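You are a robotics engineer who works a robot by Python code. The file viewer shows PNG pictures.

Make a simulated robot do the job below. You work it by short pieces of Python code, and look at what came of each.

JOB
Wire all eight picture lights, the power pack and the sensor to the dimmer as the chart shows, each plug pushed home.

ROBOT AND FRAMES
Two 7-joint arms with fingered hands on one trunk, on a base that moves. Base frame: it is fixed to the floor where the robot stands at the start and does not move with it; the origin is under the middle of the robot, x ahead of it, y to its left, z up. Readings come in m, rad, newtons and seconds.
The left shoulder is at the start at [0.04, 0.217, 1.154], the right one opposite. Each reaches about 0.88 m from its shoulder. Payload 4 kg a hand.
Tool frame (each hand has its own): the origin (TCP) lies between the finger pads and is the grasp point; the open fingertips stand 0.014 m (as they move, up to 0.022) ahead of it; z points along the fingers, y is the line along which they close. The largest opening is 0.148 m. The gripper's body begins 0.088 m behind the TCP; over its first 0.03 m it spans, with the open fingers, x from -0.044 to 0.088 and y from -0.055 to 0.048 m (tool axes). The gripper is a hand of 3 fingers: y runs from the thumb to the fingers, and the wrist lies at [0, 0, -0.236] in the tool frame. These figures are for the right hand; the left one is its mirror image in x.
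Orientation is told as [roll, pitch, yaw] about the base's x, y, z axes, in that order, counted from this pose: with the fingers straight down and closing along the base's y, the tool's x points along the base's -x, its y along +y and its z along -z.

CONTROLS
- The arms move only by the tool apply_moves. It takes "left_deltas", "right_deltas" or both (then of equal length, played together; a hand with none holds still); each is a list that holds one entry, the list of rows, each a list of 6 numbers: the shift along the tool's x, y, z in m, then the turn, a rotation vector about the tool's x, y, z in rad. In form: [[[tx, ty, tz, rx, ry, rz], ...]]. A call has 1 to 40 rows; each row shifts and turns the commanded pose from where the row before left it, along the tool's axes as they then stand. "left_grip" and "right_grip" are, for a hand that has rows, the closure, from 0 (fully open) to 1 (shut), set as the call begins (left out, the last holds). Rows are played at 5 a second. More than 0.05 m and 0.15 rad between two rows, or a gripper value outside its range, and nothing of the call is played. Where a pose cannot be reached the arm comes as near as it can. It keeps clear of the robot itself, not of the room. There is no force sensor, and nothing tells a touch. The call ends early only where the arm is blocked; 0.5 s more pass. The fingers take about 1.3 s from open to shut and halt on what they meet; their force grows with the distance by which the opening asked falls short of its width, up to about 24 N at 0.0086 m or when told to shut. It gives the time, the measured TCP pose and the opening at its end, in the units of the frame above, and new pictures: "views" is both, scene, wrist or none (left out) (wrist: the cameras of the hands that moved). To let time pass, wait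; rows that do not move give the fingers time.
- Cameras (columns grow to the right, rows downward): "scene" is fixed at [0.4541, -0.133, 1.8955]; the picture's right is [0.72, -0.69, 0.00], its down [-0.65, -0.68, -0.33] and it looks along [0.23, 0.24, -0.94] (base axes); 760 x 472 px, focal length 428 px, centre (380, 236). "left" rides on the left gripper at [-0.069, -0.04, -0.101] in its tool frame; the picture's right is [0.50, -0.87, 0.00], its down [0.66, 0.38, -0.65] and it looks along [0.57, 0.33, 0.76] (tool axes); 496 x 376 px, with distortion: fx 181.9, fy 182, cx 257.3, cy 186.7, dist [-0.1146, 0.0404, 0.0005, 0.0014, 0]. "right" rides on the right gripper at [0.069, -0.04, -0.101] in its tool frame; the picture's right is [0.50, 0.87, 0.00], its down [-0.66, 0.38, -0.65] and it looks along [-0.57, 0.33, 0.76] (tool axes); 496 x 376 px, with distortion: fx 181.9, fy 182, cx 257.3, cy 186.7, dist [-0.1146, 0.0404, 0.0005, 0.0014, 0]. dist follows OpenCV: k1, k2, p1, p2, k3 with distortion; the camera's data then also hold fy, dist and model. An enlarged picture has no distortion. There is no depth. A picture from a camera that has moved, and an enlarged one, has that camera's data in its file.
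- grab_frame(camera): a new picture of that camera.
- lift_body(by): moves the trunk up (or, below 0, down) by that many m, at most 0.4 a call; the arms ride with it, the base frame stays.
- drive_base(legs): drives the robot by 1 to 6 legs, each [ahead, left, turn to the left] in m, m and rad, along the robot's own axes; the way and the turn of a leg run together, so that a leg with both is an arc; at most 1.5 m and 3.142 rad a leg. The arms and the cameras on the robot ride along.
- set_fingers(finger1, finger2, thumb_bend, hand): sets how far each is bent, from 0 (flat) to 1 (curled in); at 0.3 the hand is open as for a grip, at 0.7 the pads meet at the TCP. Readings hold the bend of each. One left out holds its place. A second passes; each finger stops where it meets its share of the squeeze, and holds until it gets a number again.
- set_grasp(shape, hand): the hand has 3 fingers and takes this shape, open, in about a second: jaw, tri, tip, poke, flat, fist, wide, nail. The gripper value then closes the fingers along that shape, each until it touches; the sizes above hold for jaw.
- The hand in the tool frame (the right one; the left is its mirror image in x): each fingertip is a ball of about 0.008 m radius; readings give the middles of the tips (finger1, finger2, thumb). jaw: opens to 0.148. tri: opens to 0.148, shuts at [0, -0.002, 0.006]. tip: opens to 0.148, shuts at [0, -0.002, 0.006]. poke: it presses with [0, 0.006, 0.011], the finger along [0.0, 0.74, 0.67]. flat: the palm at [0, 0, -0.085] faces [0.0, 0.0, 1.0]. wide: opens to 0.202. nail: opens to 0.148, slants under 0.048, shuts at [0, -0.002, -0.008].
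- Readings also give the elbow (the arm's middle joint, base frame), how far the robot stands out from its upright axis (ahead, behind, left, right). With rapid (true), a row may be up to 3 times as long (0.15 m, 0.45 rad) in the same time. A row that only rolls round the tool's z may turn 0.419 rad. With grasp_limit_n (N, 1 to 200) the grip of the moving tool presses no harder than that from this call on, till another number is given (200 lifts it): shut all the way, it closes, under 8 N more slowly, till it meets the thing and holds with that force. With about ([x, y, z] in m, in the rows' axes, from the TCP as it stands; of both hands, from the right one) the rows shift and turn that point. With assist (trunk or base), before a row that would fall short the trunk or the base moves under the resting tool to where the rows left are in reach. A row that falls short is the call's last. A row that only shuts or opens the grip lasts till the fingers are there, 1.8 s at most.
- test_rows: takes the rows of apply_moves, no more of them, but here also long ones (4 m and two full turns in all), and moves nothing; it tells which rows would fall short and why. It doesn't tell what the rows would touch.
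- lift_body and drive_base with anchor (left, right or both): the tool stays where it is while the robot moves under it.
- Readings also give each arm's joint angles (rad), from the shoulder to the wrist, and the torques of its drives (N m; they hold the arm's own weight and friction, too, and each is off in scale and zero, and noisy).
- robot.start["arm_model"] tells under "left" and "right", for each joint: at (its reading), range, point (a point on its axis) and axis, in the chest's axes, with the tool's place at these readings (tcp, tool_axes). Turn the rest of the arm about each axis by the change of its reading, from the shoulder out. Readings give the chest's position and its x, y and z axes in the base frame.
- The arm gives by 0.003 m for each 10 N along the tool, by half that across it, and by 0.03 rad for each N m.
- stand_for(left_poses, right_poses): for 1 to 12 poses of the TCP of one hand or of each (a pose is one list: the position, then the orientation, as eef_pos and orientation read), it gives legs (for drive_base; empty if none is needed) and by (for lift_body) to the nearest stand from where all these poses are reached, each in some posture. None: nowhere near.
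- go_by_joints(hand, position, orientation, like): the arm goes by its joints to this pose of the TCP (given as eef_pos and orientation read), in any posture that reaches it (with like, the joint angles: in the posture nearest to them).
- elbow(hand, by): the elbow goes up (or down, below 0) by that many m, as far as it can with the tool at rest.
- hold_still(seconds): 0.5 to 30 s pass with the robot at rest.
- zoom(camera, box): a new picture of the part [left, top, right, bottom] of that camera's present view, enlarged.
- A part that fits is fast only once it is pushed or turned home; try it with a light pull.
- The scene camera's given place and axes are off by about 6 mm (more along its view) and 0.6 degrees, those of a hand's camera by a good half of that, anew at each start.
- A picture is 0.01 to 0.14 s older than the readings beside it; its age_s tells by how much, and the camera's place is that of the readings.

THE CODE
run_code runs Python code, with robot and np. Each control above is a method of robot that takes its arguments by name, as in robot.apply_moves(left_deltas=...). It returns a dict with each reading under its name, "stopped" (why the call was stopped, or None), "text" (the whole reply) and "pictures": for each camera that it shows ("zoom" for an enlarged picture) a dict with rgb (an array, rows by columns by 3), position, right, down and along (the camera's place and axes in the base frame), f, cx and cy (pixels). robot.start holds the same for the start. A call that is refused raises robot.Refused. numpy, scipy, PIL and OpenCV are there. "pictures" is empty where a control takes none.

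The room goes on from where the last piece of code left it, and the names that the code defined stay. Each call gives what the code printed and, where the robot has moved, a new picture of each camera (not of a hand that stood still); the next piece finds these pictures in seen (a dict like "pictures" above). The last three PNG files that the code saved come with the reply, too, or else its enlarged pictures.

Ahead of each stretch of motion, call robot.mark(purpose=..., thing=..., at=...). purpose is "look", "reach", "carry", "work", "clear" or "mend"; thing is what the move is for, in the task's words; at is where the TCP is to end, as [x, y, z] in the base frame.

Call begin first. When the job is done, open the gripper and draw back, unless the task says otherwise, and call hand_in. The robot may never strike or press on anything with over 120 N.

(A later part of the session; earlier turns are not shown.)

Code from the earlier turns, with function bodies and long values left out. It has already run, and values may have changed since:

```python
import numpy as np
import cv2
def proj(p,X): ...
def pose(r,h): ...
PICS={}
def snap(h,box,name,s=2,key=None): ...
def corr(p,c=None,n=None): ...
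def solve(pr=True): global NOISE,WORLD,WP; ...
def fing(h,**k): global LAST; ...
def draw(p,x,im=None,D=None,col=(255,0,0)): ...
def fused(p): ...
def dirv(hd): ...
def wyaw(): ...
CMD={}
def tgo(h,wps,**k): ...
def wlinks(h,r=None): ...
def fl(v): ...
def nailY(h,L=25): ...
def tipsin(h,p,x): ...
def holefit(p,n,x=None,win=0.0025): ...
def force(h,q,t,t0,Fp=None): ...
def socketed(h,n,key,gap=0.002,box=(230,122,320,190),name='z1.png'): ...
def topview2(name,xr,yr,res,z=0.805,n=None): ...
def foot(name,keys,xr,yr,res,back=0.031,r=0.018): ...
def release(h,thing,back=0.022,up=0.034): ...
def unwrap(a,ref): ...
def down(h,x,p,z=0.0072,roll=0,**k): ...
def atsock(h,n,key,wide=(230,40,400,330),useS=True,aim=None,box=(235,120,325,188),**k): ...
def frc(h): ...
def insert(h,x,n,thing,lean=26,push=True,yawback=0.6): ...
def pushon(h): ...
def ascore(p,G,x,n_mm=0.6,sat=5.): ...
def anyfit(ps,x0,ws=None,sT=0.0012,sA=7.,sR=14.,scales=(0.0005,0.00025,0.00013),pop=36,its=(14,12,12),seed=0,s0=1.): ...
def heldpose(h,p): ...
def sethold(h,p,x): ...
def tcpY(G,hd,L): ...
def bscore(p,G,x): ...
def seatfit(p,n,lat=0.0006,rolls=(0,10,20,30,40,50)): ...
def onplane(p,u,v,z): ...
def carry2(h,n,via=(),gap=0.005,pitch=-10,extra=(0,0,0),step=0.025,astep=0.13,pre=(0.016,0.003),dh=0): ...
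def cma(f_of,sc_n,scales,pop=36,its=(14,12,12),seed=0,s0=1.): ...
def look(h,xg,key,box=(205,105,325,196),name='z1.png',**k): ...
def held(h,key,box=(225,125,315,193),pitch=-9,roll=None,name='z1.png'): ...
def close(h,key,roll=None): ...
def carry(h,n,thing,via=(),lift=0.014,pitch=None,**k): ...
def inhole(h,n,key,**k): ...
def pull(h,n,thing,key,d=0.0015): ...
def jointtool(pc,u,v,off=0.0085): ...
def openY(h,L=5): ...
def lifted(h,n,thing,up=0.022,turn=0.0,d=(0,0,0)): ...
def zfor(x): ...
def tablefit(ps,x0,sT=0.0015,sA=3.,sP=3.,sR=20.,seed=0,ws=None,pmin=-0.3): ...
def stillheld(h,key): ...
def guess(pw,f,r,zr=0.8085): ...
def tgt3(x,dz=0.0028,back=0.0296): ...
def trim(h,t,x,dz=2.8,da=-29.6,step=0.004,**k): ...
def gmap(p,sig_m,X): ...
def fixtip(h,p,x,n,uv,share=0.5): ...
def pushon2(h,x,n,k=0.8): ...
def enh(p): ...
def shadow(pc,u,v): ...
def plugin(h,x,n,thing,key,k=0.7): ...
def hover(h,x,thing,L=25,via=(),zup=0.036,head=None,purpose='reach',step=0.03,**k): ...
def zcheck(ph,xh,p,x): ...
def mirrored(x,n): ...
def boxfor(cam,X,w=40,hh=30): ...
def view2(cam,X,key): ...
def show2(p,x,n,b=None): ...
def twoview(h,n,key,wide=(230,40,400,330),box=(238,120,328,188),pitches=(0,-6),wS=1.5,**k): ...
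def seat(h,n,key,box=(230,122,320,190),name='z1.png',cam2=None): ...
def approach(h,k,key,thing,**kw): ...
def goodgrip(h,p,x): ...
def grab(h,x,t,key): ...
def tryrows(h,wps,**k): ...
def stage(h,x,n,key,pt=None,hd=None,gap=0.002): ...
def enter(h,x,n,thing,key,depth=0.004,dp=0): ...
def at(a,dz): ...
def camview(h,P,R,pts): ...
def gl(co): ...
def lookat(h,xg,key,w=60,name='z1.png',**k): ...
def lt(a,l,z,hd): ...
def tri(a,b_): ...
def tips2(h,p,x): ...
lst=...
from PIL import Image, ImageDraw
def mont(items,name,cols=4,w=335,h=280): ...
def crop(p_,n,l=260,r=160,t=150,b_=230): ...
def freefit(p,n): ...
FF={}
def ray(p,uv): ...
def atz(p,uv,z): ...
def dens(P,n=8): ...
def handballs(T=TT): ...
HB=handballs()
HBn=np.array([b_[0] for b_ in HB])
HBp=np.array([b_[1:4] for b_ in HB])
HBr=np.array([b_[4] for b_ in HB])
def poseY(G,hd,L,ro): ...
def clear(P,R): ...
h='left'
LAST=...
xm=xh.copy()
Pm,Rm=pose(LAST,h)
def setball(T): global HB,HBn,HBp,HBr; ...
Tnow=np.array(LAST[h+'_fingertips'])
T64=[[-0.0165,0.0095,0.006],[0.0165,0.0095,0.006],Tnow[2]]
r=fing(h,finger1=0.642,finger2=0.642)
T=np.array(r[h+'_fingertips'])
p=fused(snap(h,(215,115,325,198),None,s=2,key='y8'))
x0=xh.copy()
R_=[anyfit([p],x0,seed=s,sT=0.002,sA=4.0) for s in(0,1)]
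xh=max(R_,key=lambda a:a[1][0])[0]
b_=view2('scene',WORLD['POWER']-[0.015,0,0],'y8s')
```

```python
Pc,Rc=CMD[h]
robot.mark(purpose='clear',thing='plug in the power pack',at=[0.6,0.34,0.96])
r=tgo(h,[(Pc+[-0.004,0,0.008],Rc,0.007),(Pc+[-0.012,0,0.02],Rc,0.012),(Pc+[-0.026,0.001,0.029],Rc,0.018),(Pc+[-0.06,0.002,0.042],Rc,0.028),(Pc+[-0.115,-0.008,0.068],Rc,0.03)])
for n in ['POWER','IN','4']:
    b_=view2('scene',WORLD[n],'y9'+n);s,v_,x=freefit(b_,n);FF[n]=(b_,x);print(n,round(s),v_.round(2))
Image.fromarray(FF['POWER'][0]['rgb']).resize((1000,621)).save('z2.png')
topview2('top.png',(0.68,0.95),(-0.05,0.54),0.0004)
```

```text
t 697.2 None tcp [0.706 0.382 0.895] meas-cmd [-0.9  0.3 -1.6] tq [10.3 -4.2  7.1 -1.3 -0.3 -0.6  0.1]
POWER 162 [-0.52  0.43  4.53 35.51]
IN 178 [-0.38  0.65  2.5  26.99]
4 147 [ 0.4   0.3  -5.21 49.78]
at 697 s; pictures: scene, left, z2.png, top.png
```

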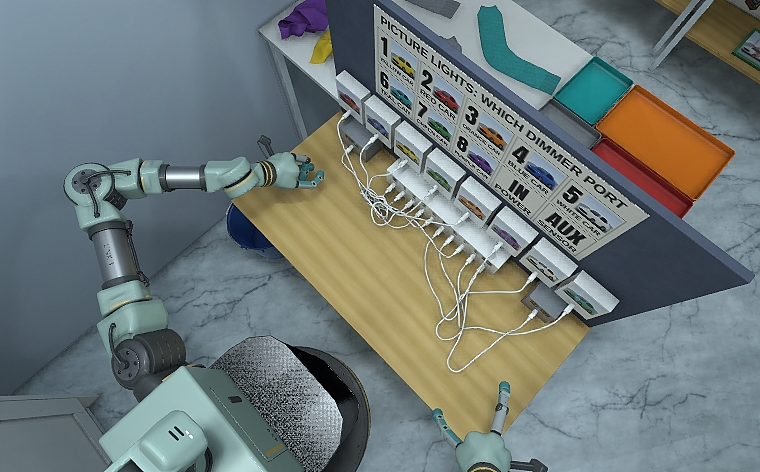

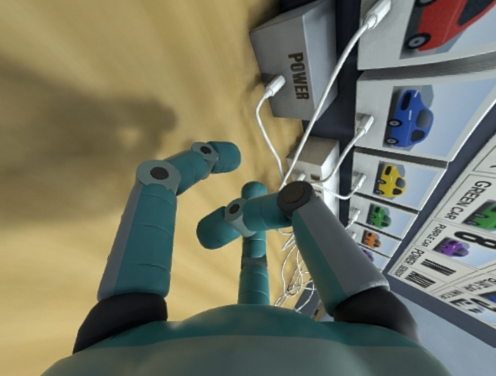

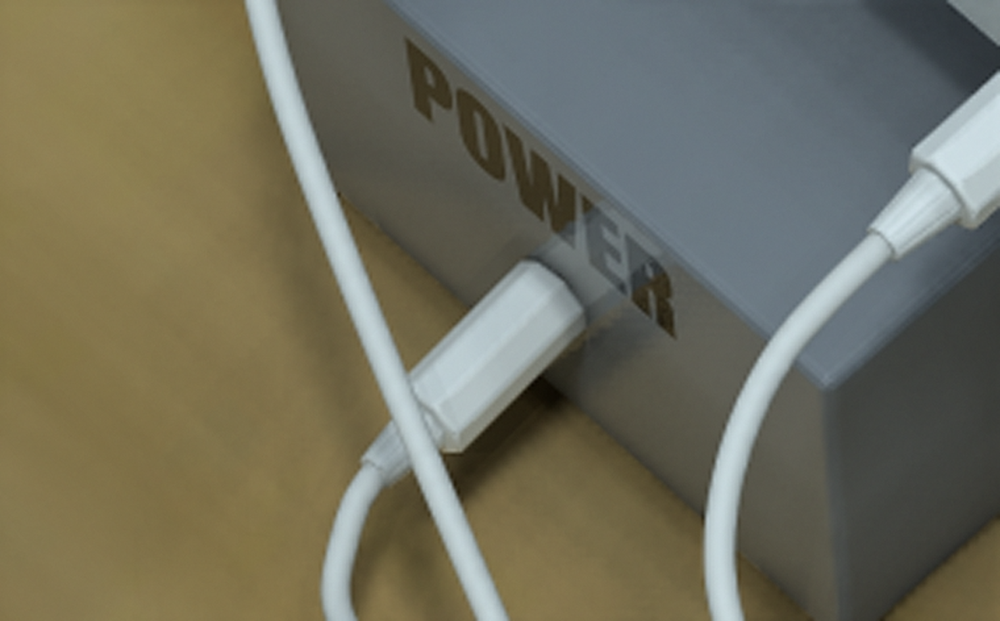

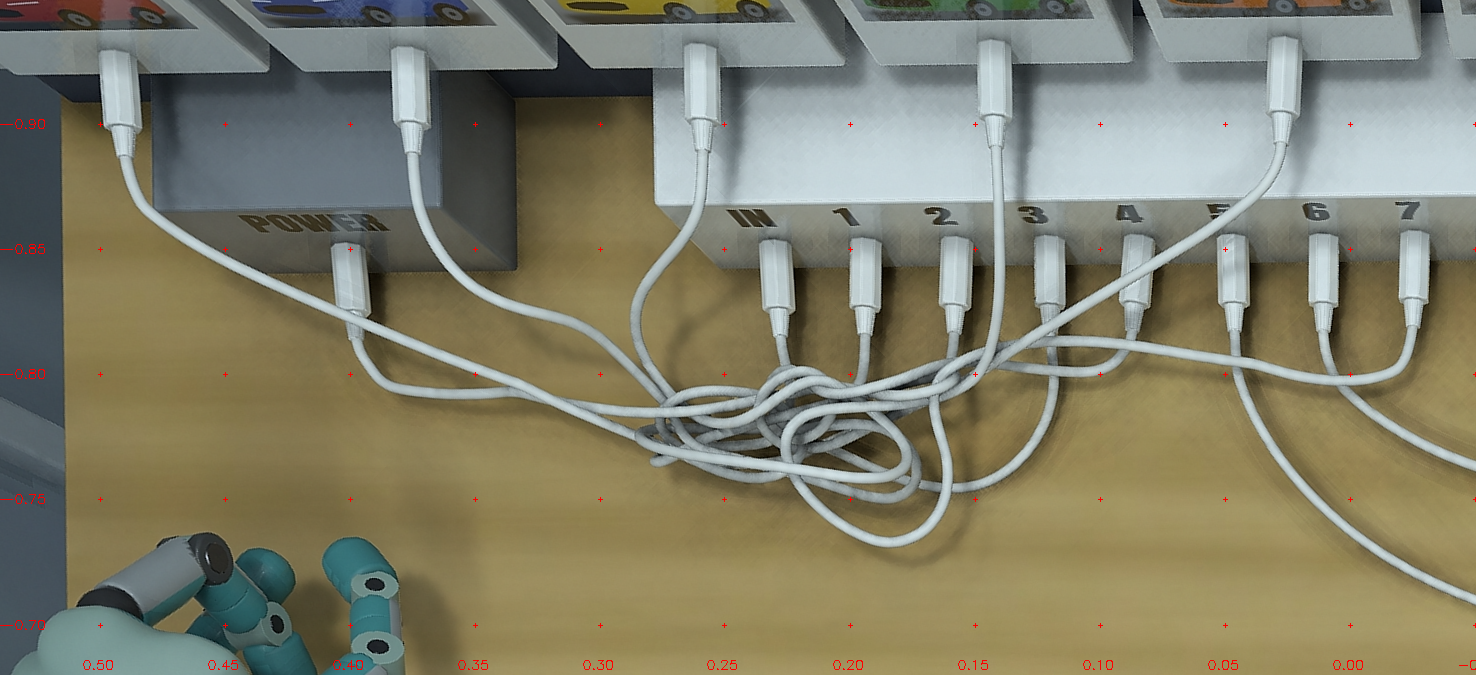

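```python
old={}
for k,p_ in PICS.items():
    try:
        if k[0]=='y' or k.startswith('ff') or k[1:-1] in lst and k[0]=='f' and len(k)>3 and not k[1].isdigit():continue
        if np.linalg.norm(np.array(p_['position'])-[0.4541,-0.133,1.8955])<0.05 and p_['f']>10000:
            for n in lst:
                u=proj(p_,WORLD[n])[0]
                if 700<u[0]<1000 and 280<u[1]<520: old.setdefault(n,[]).append(k)
    except Exception as e: pass
print(old)
RES={}
for n in lst:
    b_=view2('scene',WORLD[n],'zz'+n);s,v_,x=freefit(b_,n);FF[n]=(b_,x);RES[n]=v_
    print(n,'score',round(s),'lat %.2f gap %.2f tilt %.1f'%tuple(v_[:3]),'edge gap %.2f'%(v_[1]-5.8*np.sin(np.radians(abs(v_[2])))))
```

```text
{'POWER': ['c17s', 'd5s', 'd6s', 'd8s', 'd9s', 'd10s'], '1': ['e4s', 'e5s', 'e6s', 'e7s', 'f1s'], '5': ['f5s', 'q1ss'], '6': ['f6s', 'r1ss'], '7': ['f7s', 'w1ss'], '8': ['f8s', 'o1rs'], 'red': ['f9s', 'f10s', 'f11s', 'f12s', 'g1rs'], '2': ['g12s', 'g13s', 'g14s', 'g15s', 'h1rs', 'f2s'], 'yellow': ['h10s', 'h11s', 'i2rs'], '3': ['i15as', 'i15bs', 'i16s', 'j1rs', 'f3s'], 'blue': ['j8as', 'j9s', 'j10s', 'k1rs'], '4': ['k7s', 'k8as', 'k8bs', 'k9s', 'k10s', 'f4s'], 'SENSOR': ['m1rs'], 'AUX': ['n1rs'], 'white': ['s8ss']}
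IN score 178 lat -0.30 gap 0.67 tilt 2.9 edge gap 0.38
1 score 181 lat -0.06 gap 0.36 tilt -1.6 edge gap 0.20
2 score 180 lat 0.09 gap 0.28 tilt -2.7 edge gap 0.00
3 score 178 lat -0.12 gap 0.31 tilt -0.0 edge gap 0.31
4 score 147 lat 0.40 gap 0.28 tilt -5.1 edge gap -0.24
5 score 184 lat -0.20 gap 0.56 tilt 0.5 edge gap 0.50
6 score 192 lat 0.08 gap 0.82 tilt -0.8 edge gap 0.74
7 score 182 lat 0.21 gap 0.02 tilt -2.0 edge gap -0.18
8 score 180 lat -0.35 gap 0.41 tilt 3.0 edge gap 0.11
AUX score 161 lat -0.15 gap 0.31 tilt 2.6 edge gap 0.05
POWER score 162 lat -0.53 gap 0.42 tilt 4.6 edge gap -0.04
SENSOR score 188 lat -0.00 gap 0.02 tilt -0.6 edge gap -0.04
red score 175 lat -0.20 gap 0.29 tilt 3.6 edge gap -0.08
blue score 165 lat -0.14 gap 0.26 tilt 1.4 edge gap 0.12
yellow score 134 lat -0.08 gap 0.39 tilt 0.4 edge gap 0.36
green score 129 lat -0.16 gap 0.30 tilt -0.0 edge gap 0.30
orange score 142 lat 0.16 gap 0.39 tilt -3.1 edge gap 0.08
purple score 142 lat -0.21 gap 0.34 tilt 0.7 edge gap 0.26
white score 185 lat -0.06 gap 0.15 tilt 0.7 edge gap 0.08
teal score 201 lat 0.17 gap 0.46 tilt -1.8 edge gap 0.28
at 697 s; pictures: 2070_zoom.png, 2071_zoom.png, 2072_zoom.png
```

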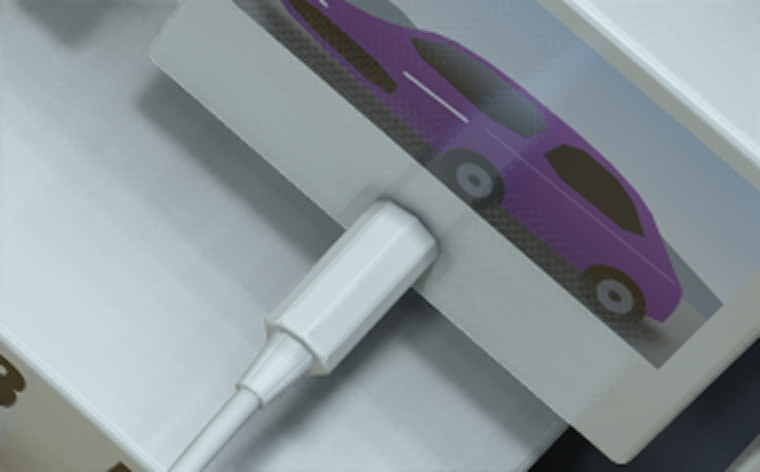

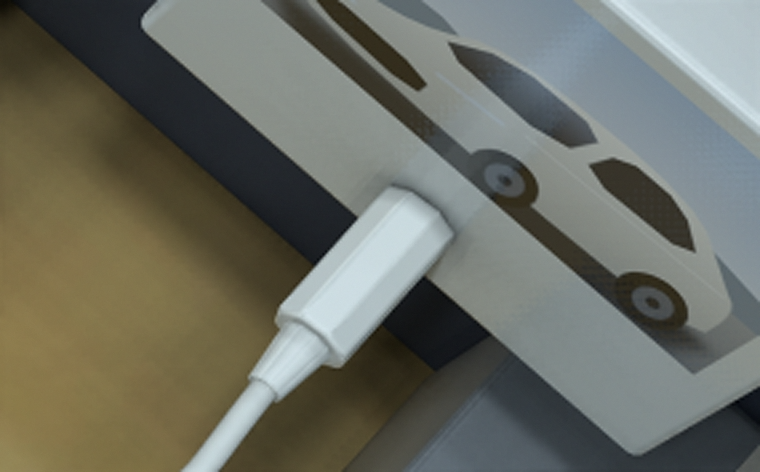

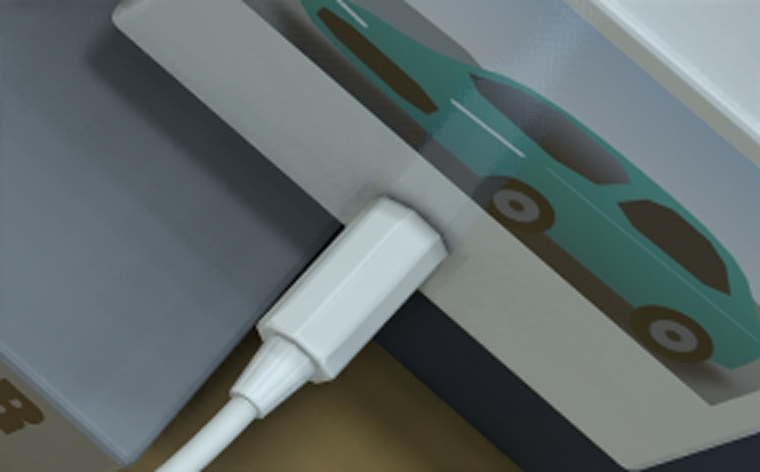

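```python
items=[]
for n,k in[('6','r1ss'),('5','q1ss'),('8','o1rs')]:
    b0=PICS[k];b0=corr(b0)
    s,v_,x=freefit(b0,n);print(n,'then',round(s),v_.round(2),'now',RES[n].round(2))
    items.append((n+' then',crop(b0,n,l=400,r=160,t=130,b_=370)))
for n in['6','5','8']:items.append((n+' now',crop(FF[n][0],n,l=400,r=160,t=130,b_=370)))
mont(items,'m1.png',cols=3,w=560,h=500)
for hh in('left','right'):print(hh,camview(hh,*pose(LAST,hh),['IN','5','6']))
print([k for k in PICS if k[0] in 'qr' and k[1] in '56'])
ims2=[]
for k in['q5as','q5bs','q6s','q6l','q6']:
    im=PICS[k]['rgb'];ims2.append((k,im));print(k,PICS[k]['position'],PICS[k]['f'],proj(PICS[k],WORLD['6']))
mont(ims2,'m2.png',cols=3,w=560,h=420)
```

```text
6 then 179 [-0.08 -0.06 -0.21  6.87] now [ 0.08  0.82 -0.84  7.01]
5 then 178 [-0.32  0.29  2.33 -1.42] now [-0.2   0.56  0.54 43.74]
8 then 177 [-0.24  0.31  1.31 11.82] now [-0.35  0.41  2.97 12.38]
left (array([0.653, 0.467, 0.975]), {'IN': (302, 178, 0.34), '5': (312, 225, 0.49), '6': (313, 232, 0.52)})
right (array([ 0.55 , -0.395,  1.082]), {'IN': (134, 160, 0.73), '5': (143, 125, 0.59), '6': (145, 116, 0.56)})
['r5', 'q5aw', 'q5a', 'q5as', 'q5b', 'q5bs', 'q6', 'q6s', 'q6l', 'r6w', 'r6', 'r6s']
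q5as [0.539 0.439 1.03 ] 4080.4 [[581.697 332.032]]
q5bs [0.538 0.441 1.03 ] 3970.0 [[539.802 306.876]]
q6s [0.541 0.442 1.03 ] 4080.4 [[540.747 307.04 ]]
q6l [0.541 0.442 1.03 ] 5262.6 [[ 1029.38  -1914.193]]
q6 [ 0.811 -0.062  0.935] 1955.2 [[375.184 403.27 ]]
at 697 s; pictures: m1.png, m2.png
```

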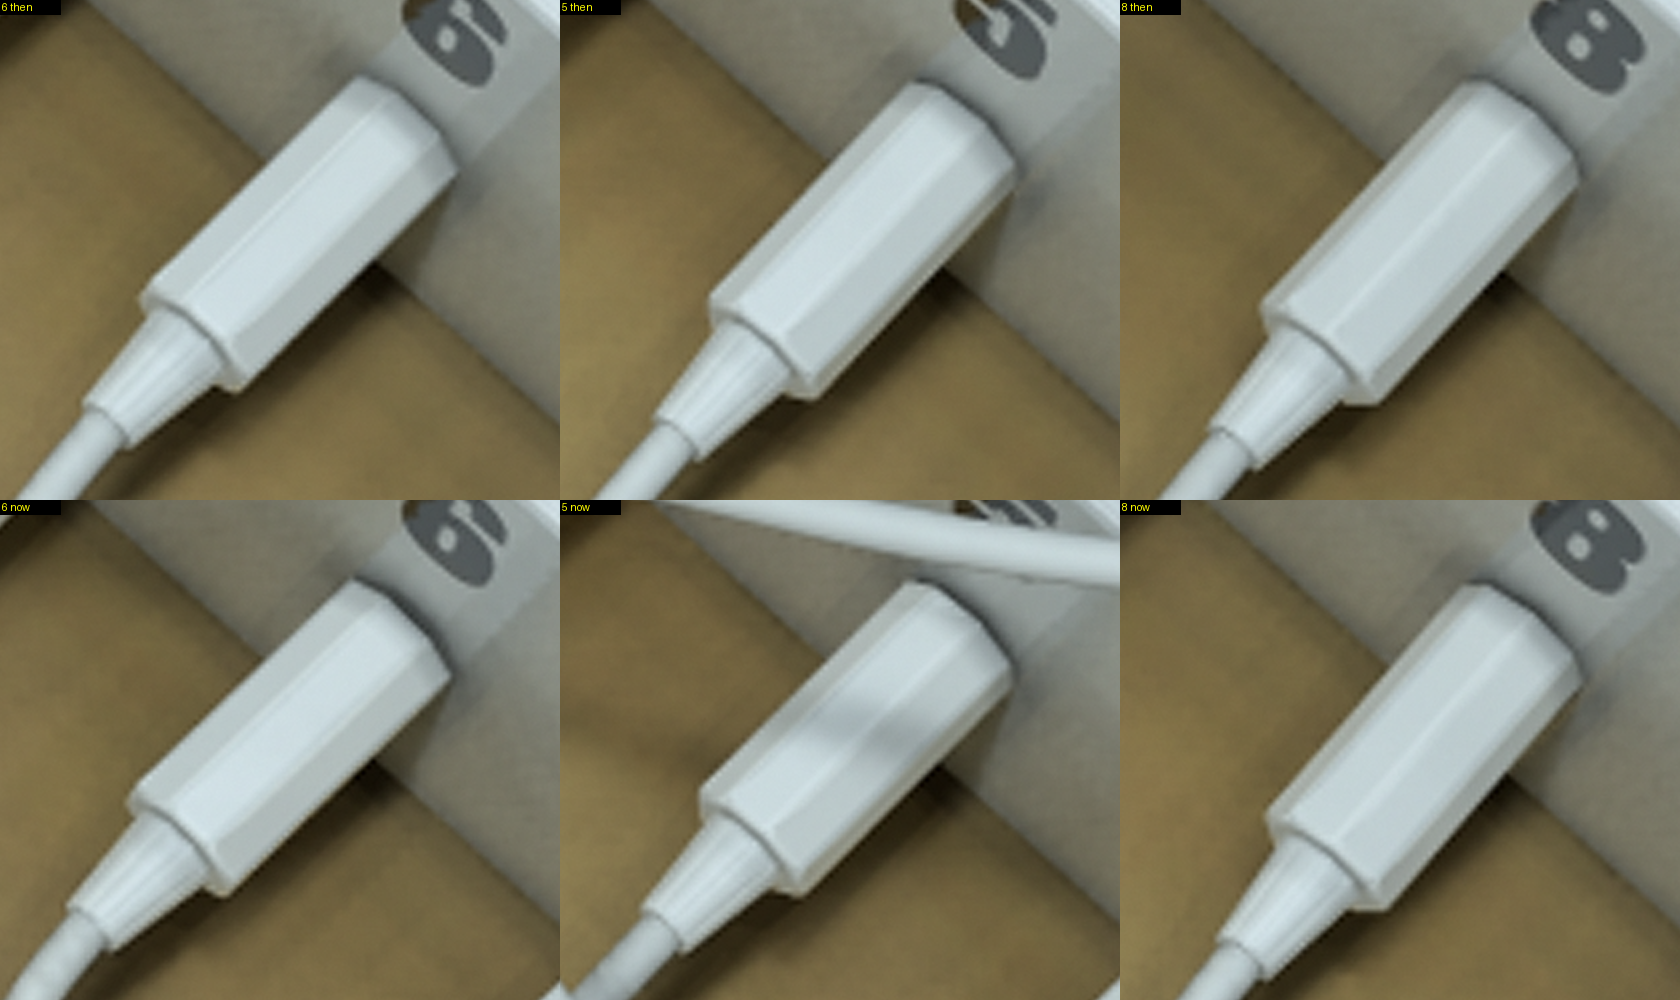

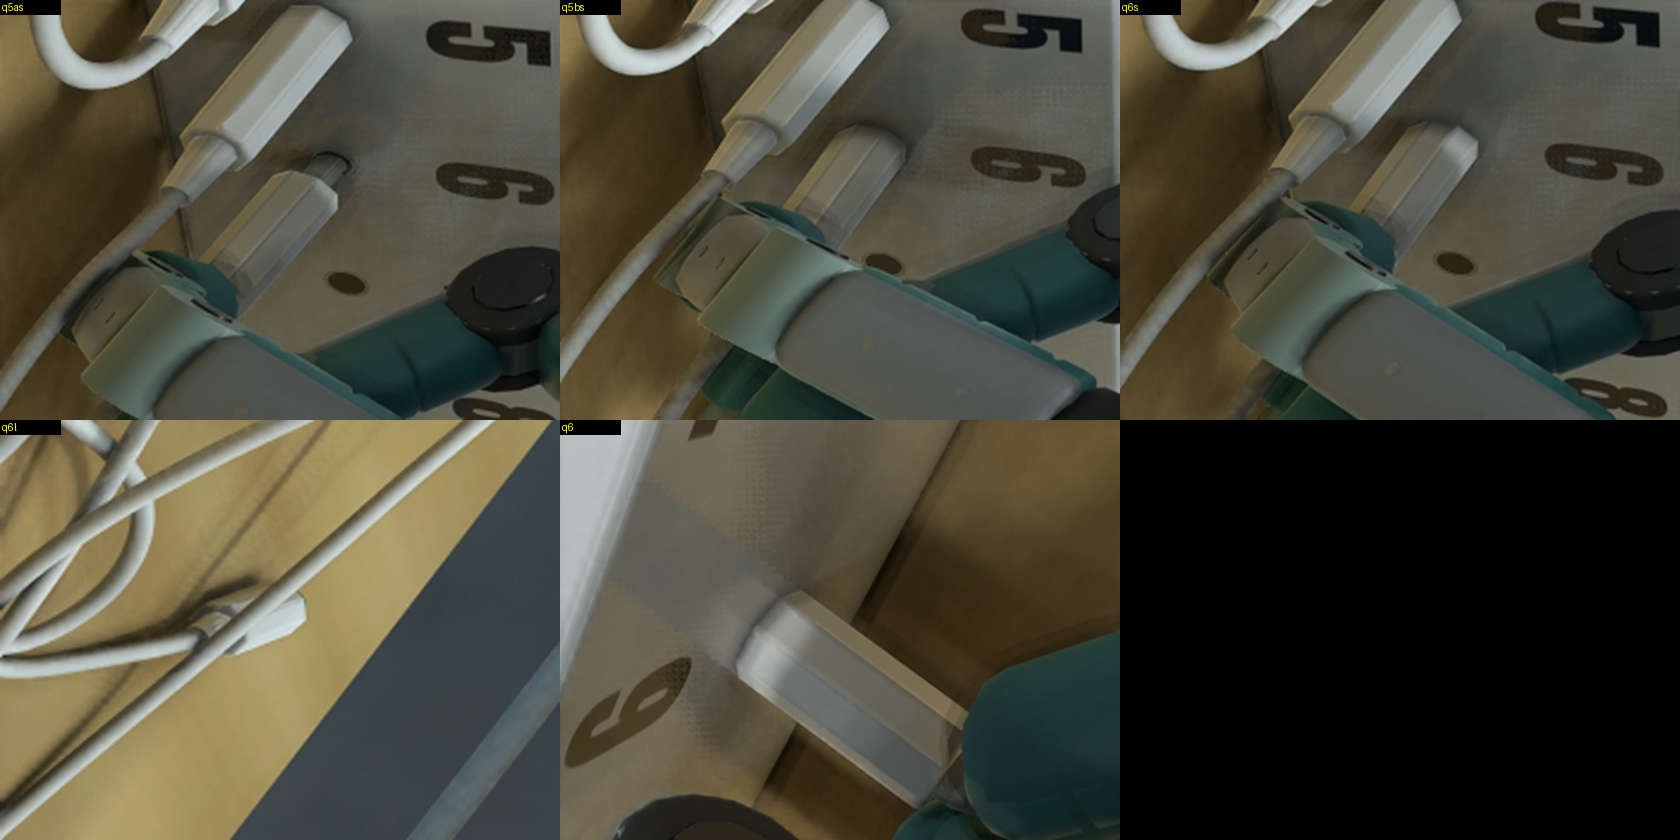

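```python
from scipy.ndimage import map_coordinates, gaussian_filter1d
def profile(b_,n,x,lat_rng=(-1.5,1.5),zoff=0.0):
    """brightness along the plug's axis, on the horizontal plane zoff above the socket's axis"""
    g=cv2.cvtColor(b_['rgb'],cv2.COLOR_RGB2GRAY).astype(float);a=dirv(x[3]);l=np.array([-a[1],a[0],0])
    base=x[:3]+dirv(wyaw())*((WORLD[n]-x[:3])@dirv(wyaw()))
    s=np.arange(-42,6,0.05);P=[]
    for q in np.linspace(*lat_rng,9):
        uv=proj(b_,base+np.outer(s*1e-3,a)+q*1e-3*l+[0,0,zoff]);P.append(map_coordinates(g,[uv[:,1]-.5,uv[:,0]-.5],order=1))
    return s,gaussian_filter1d(np.mean(P,0),3)
W_=1500;Hh=170;rowsI=[]
cases=[('6','r1ss'),('6',None),('5','q1ss'),('5',None),('8','o1rs'),('8',None),('7',None),('IN',None),('POWER',None),('POWER','ffPOWER')]
for n,k in cases:
    if k:b0=corr(PICS[k]);x=freefit(b0,n)[2]
    else:b0,x=FF[n]
    s,pr=profile(b0,n,x,zoff=0.0055);dpr=np.gradient(pr,s)
    def edge(lo,hi,sg):
        m=(s>lo)&(s<hi);i=np.argmax(sg*dpr[m]);return s[m][i]
    def dip(lo,hi):
        m=(s>lo)&(s<hi);i=np.argmin(pr[m]);return s[m][i]
    e_n=edge(-2.5,1.5,-1);e_s=edge(-28.5,-23,1);d_t=dip(-40,-34)
    print(n,k,'nose %.2f shoulder %.2f len %.2f tail-dip %.2f len2 %.2f'%(e_n,e_s,e_n-e_s,d_t,e_n-d_t),'darkest at nose %.0f'%pr[(s>-2)&(s<2)].min(),'face %.0f'%pr[(s>3)&(s<4)].mean())
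    I=np.full((Hh,W_,3),255,np.uint8);pt=np.c_[(s+42)/48*W_,Hh-(pr-60)/170*Hh].astype(np.int32);cv2.polylines(I,[pt],False,(0,0,0),1);cv2.putText(I,n+' '+str(k),(5,15),0,0.5,(255,0,0),1)
    for t_ in range(-42,6):cv2.line(I,(int((t_+42)/48*W_),Hh-(12 if t_%5==0 else 5)),(int((t_+42)/48*W_),Hh),(0,0,255),1)
    rowsI.append(I[::1])
Image.fromarray(np.vstack(rowsI)).resize((1300,1300)).save('m1.png')
```

```text
6 r1ss nose 0.10 shoulder -25.85 len 25.95 tail-dip -37.20 len2 37.30 darkest at nose 97 face 156
6 None nose -0.80 shoulder -27.05 len 26.25 tail-dip -38.40 len2 37.60 darkest at nose 63 face 155
5 q1ss nose -0.25 shoulder -26.40 len 26.15 tail-dip -37.75 len2 37.50 darkest at nose 84 face 156
5 None nose -0.50 shoulder -26.70 len 26.20 tail-dip -38.00 len2 37.50 darkest at nose 68 face 152
8 o1rs nose -0.20 shoulder -26.30 len 26.10 tail-dip -37.55 len2 37.35 darkest at nose 87 face 154
8 None nose -0.35 shoulder -26.50 len 26.15 tail-dip -37.80 len2 37.45 darkest at nose 74 face 155
7 None nose -0.00 shoulder -25.85 len 25.85 tail-dip -37.15 len2 37.15 darkest at nose 93 face 156
IN None nose -0.60 shoulder -26.65 len 26.05 tail-dip -39.95 len2 39.35 darkest at nose 61 face 155
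POWER None nose -0.20 shoulder -25.95 len 25.75 tail-dip -38.75 len2 38.55 darkest at nose 64 face 114
POWER ffPOWER nose -1.35 shoulder -27.05 len 25.70 tail-dip -39.90 len2 38.55 darkest at nose 37 face 113
at 697 s; pictures: m1.png
```

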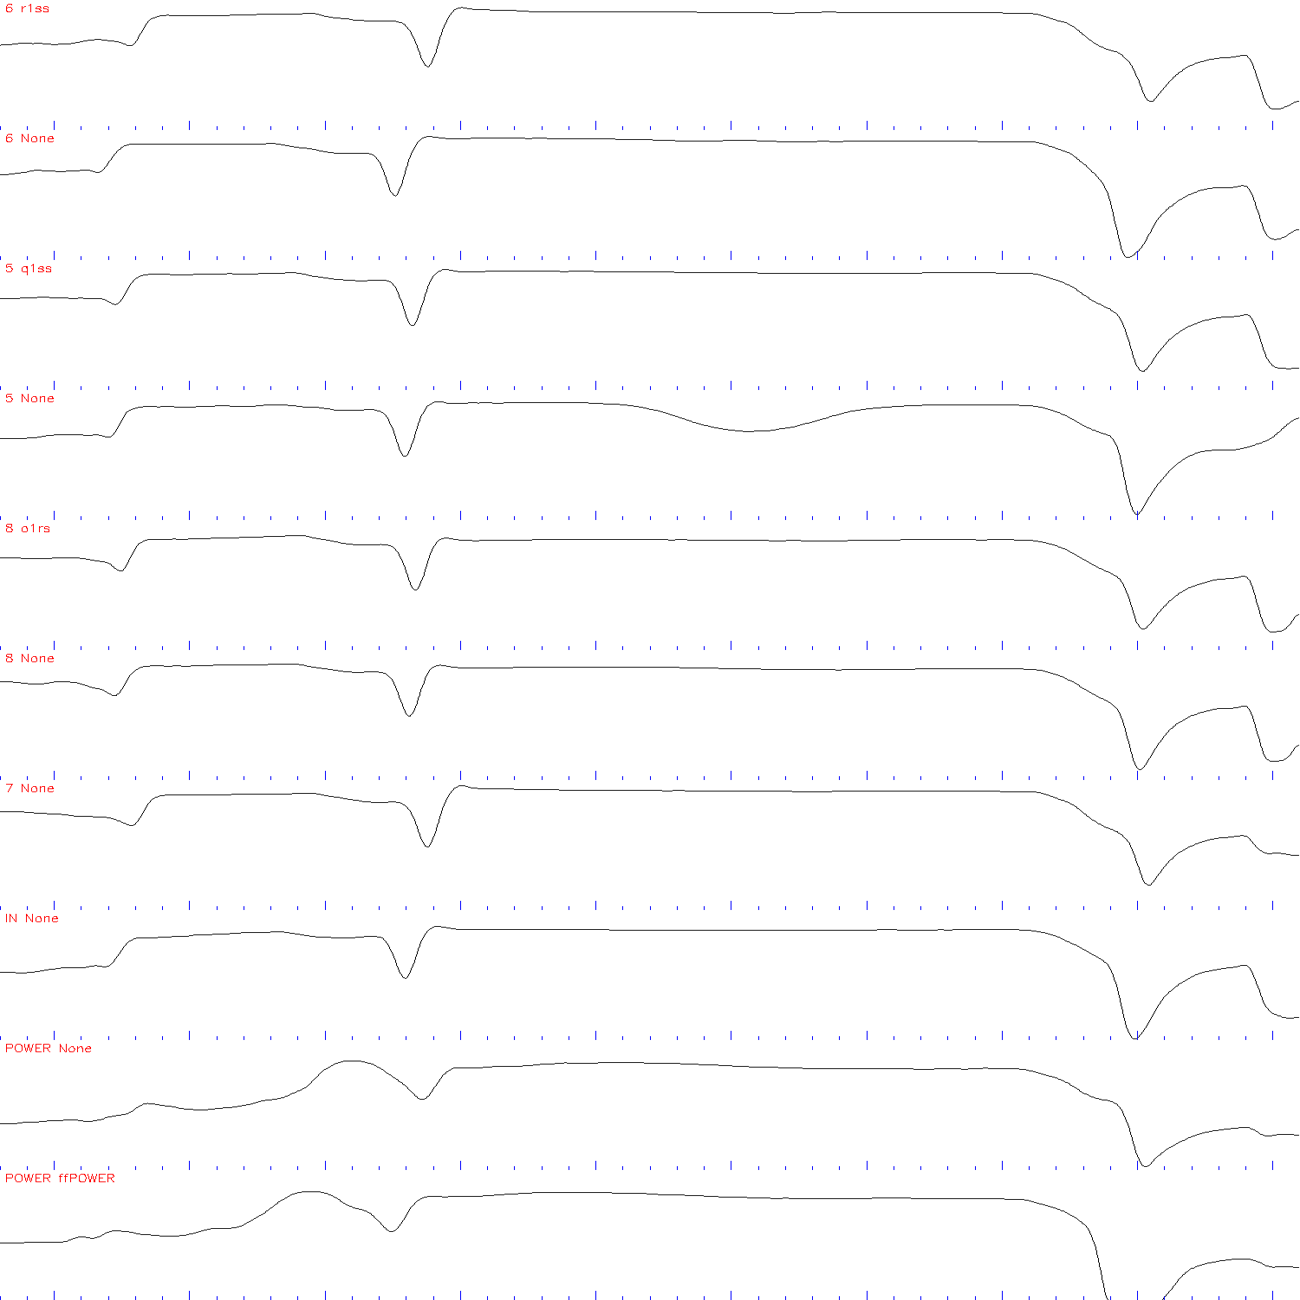

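```python
Pc,Rc=CMD[h];Pe=np.array([0.57,0.35,0.975])
robot.mark(purpose='clear',thing='plug in the power pack',at=fl(Pe))
r=tgo(h,[(Pe,Rc,0.022)],left_grip=0.0);print(r['left_finger_gap'],r['left_bend'],r['right_finger_gap'],r['right_eef_pos'])
for n in lst:
    b_=view2('scene',WORLD[n],'zy'+n);s,v_,x=freefit(b_,n);FF[n]=(b_,x)
    print(n,'gap %.2f (before %.2f) tilt %.1f'%(v_[1],RES[n][1],v_[2]))
topview2('top.png',(0.55,1.0),(-0.45,0.56),0.0006)
zc_=robot.zoom(camera='scene',box=[360,0,660,275])['pictures']['zoom'];Image.fromarray(zc_['rgb']).resize((1140,708),Image.LANCZOS).save('z1.png')
```

```text
t 699.4 None tcp [0.568 0.35  0.972] meas-cmd [-1.7 -0.4 -2.9] tq [ 5.6 -6.7  5.8 -2.  -0.4 -0.6  0.1]
0.147 [0.3, 0.3, 0.3] 0.1467 [0.548, -0.3099, 0.9848]
IN gap 0.64 (before 0.67) tilt 2.6
1 gap 0.39 (before 0.36) tilt -1.4
2 gap 0.27 (before 0.28) tilt -2.8
3 gap 0.24 (before 0.31) tilt -0.2
4 gap 0.28 (before 0.28) tilt -5.2
5 gap 0.55 (before 0.56) tilt 0.6
6 gap 0.81 (before 0.82) tilt -0.9
7 gap 0.01 (before 0.02) tilt -2.0
8 gap 0.39 (before 0.41) tilt 2.9
AUX gap 0.32 (before 0.31) tilt 2.7
POWER gap 0.40 (before 0.42) tilt 4.4
SENSOR gap 0.05 (before 0.02) tilt -0.5
red gap 0.26 (before 0.29) tilt 3.6
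blue gap 0.28 (before 0.26) tilt 1.5
yellow gap 0.39 (before 0.39) tilt 0.5
green gap 0.30 (before 0.30) tilt -0.0
orange gap 0.40 (before 0.39) tilt -3.1
purple gap 0.35 (before 0.34) tilt 0.7
white gap 0.14 (before 0.15) tilt 0.7
teal gap 0.38 (before 0.46) tilt -1.8
at 699 s; pictures: scene, left, top.png, z1.png
```

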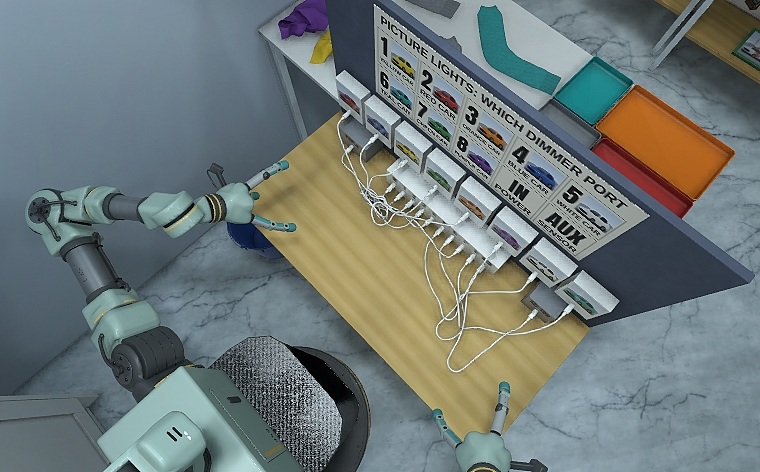

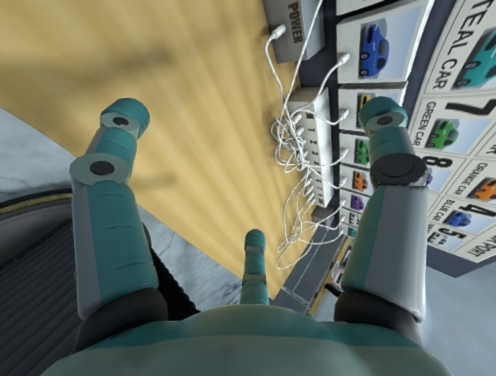

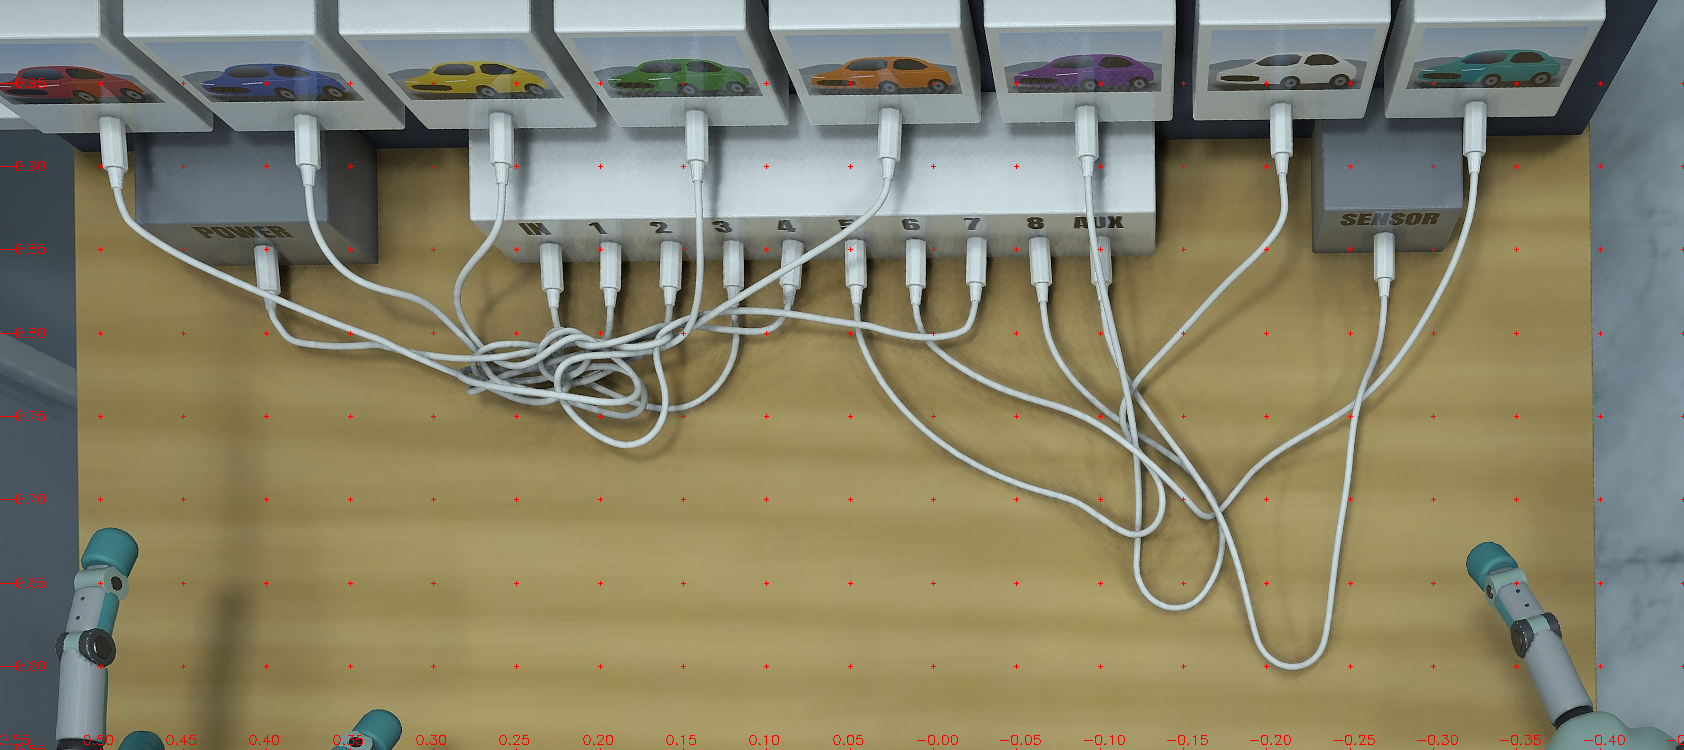

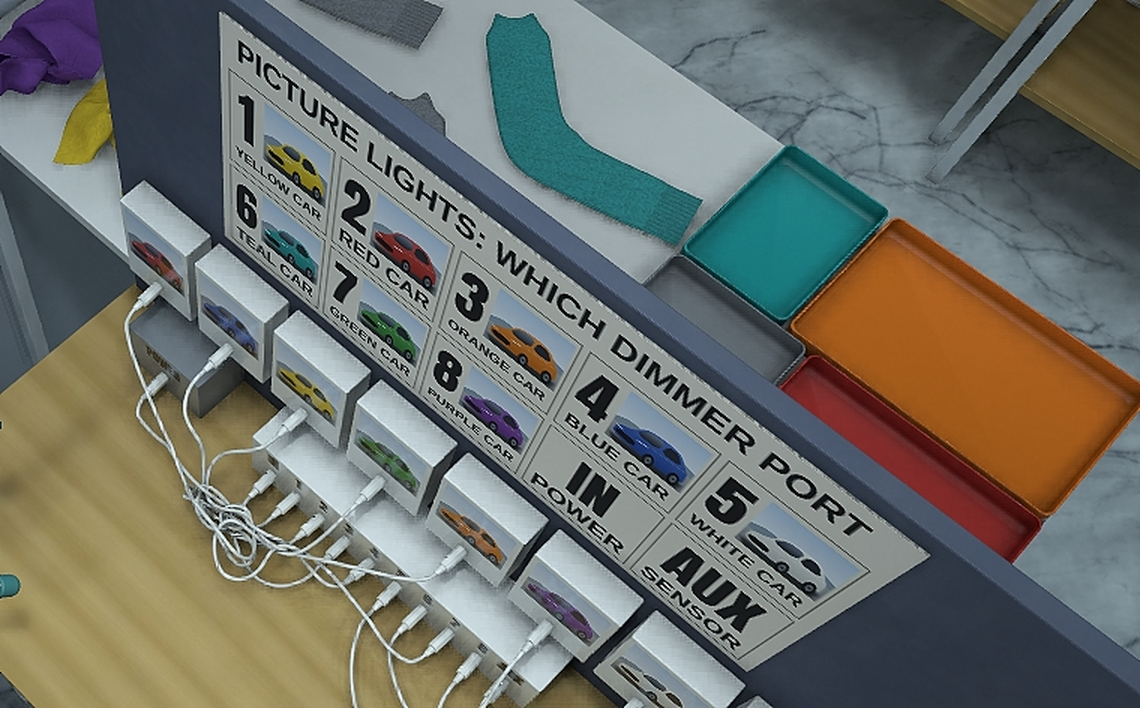

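Request:
hand_in()

```text
Handed in.
```

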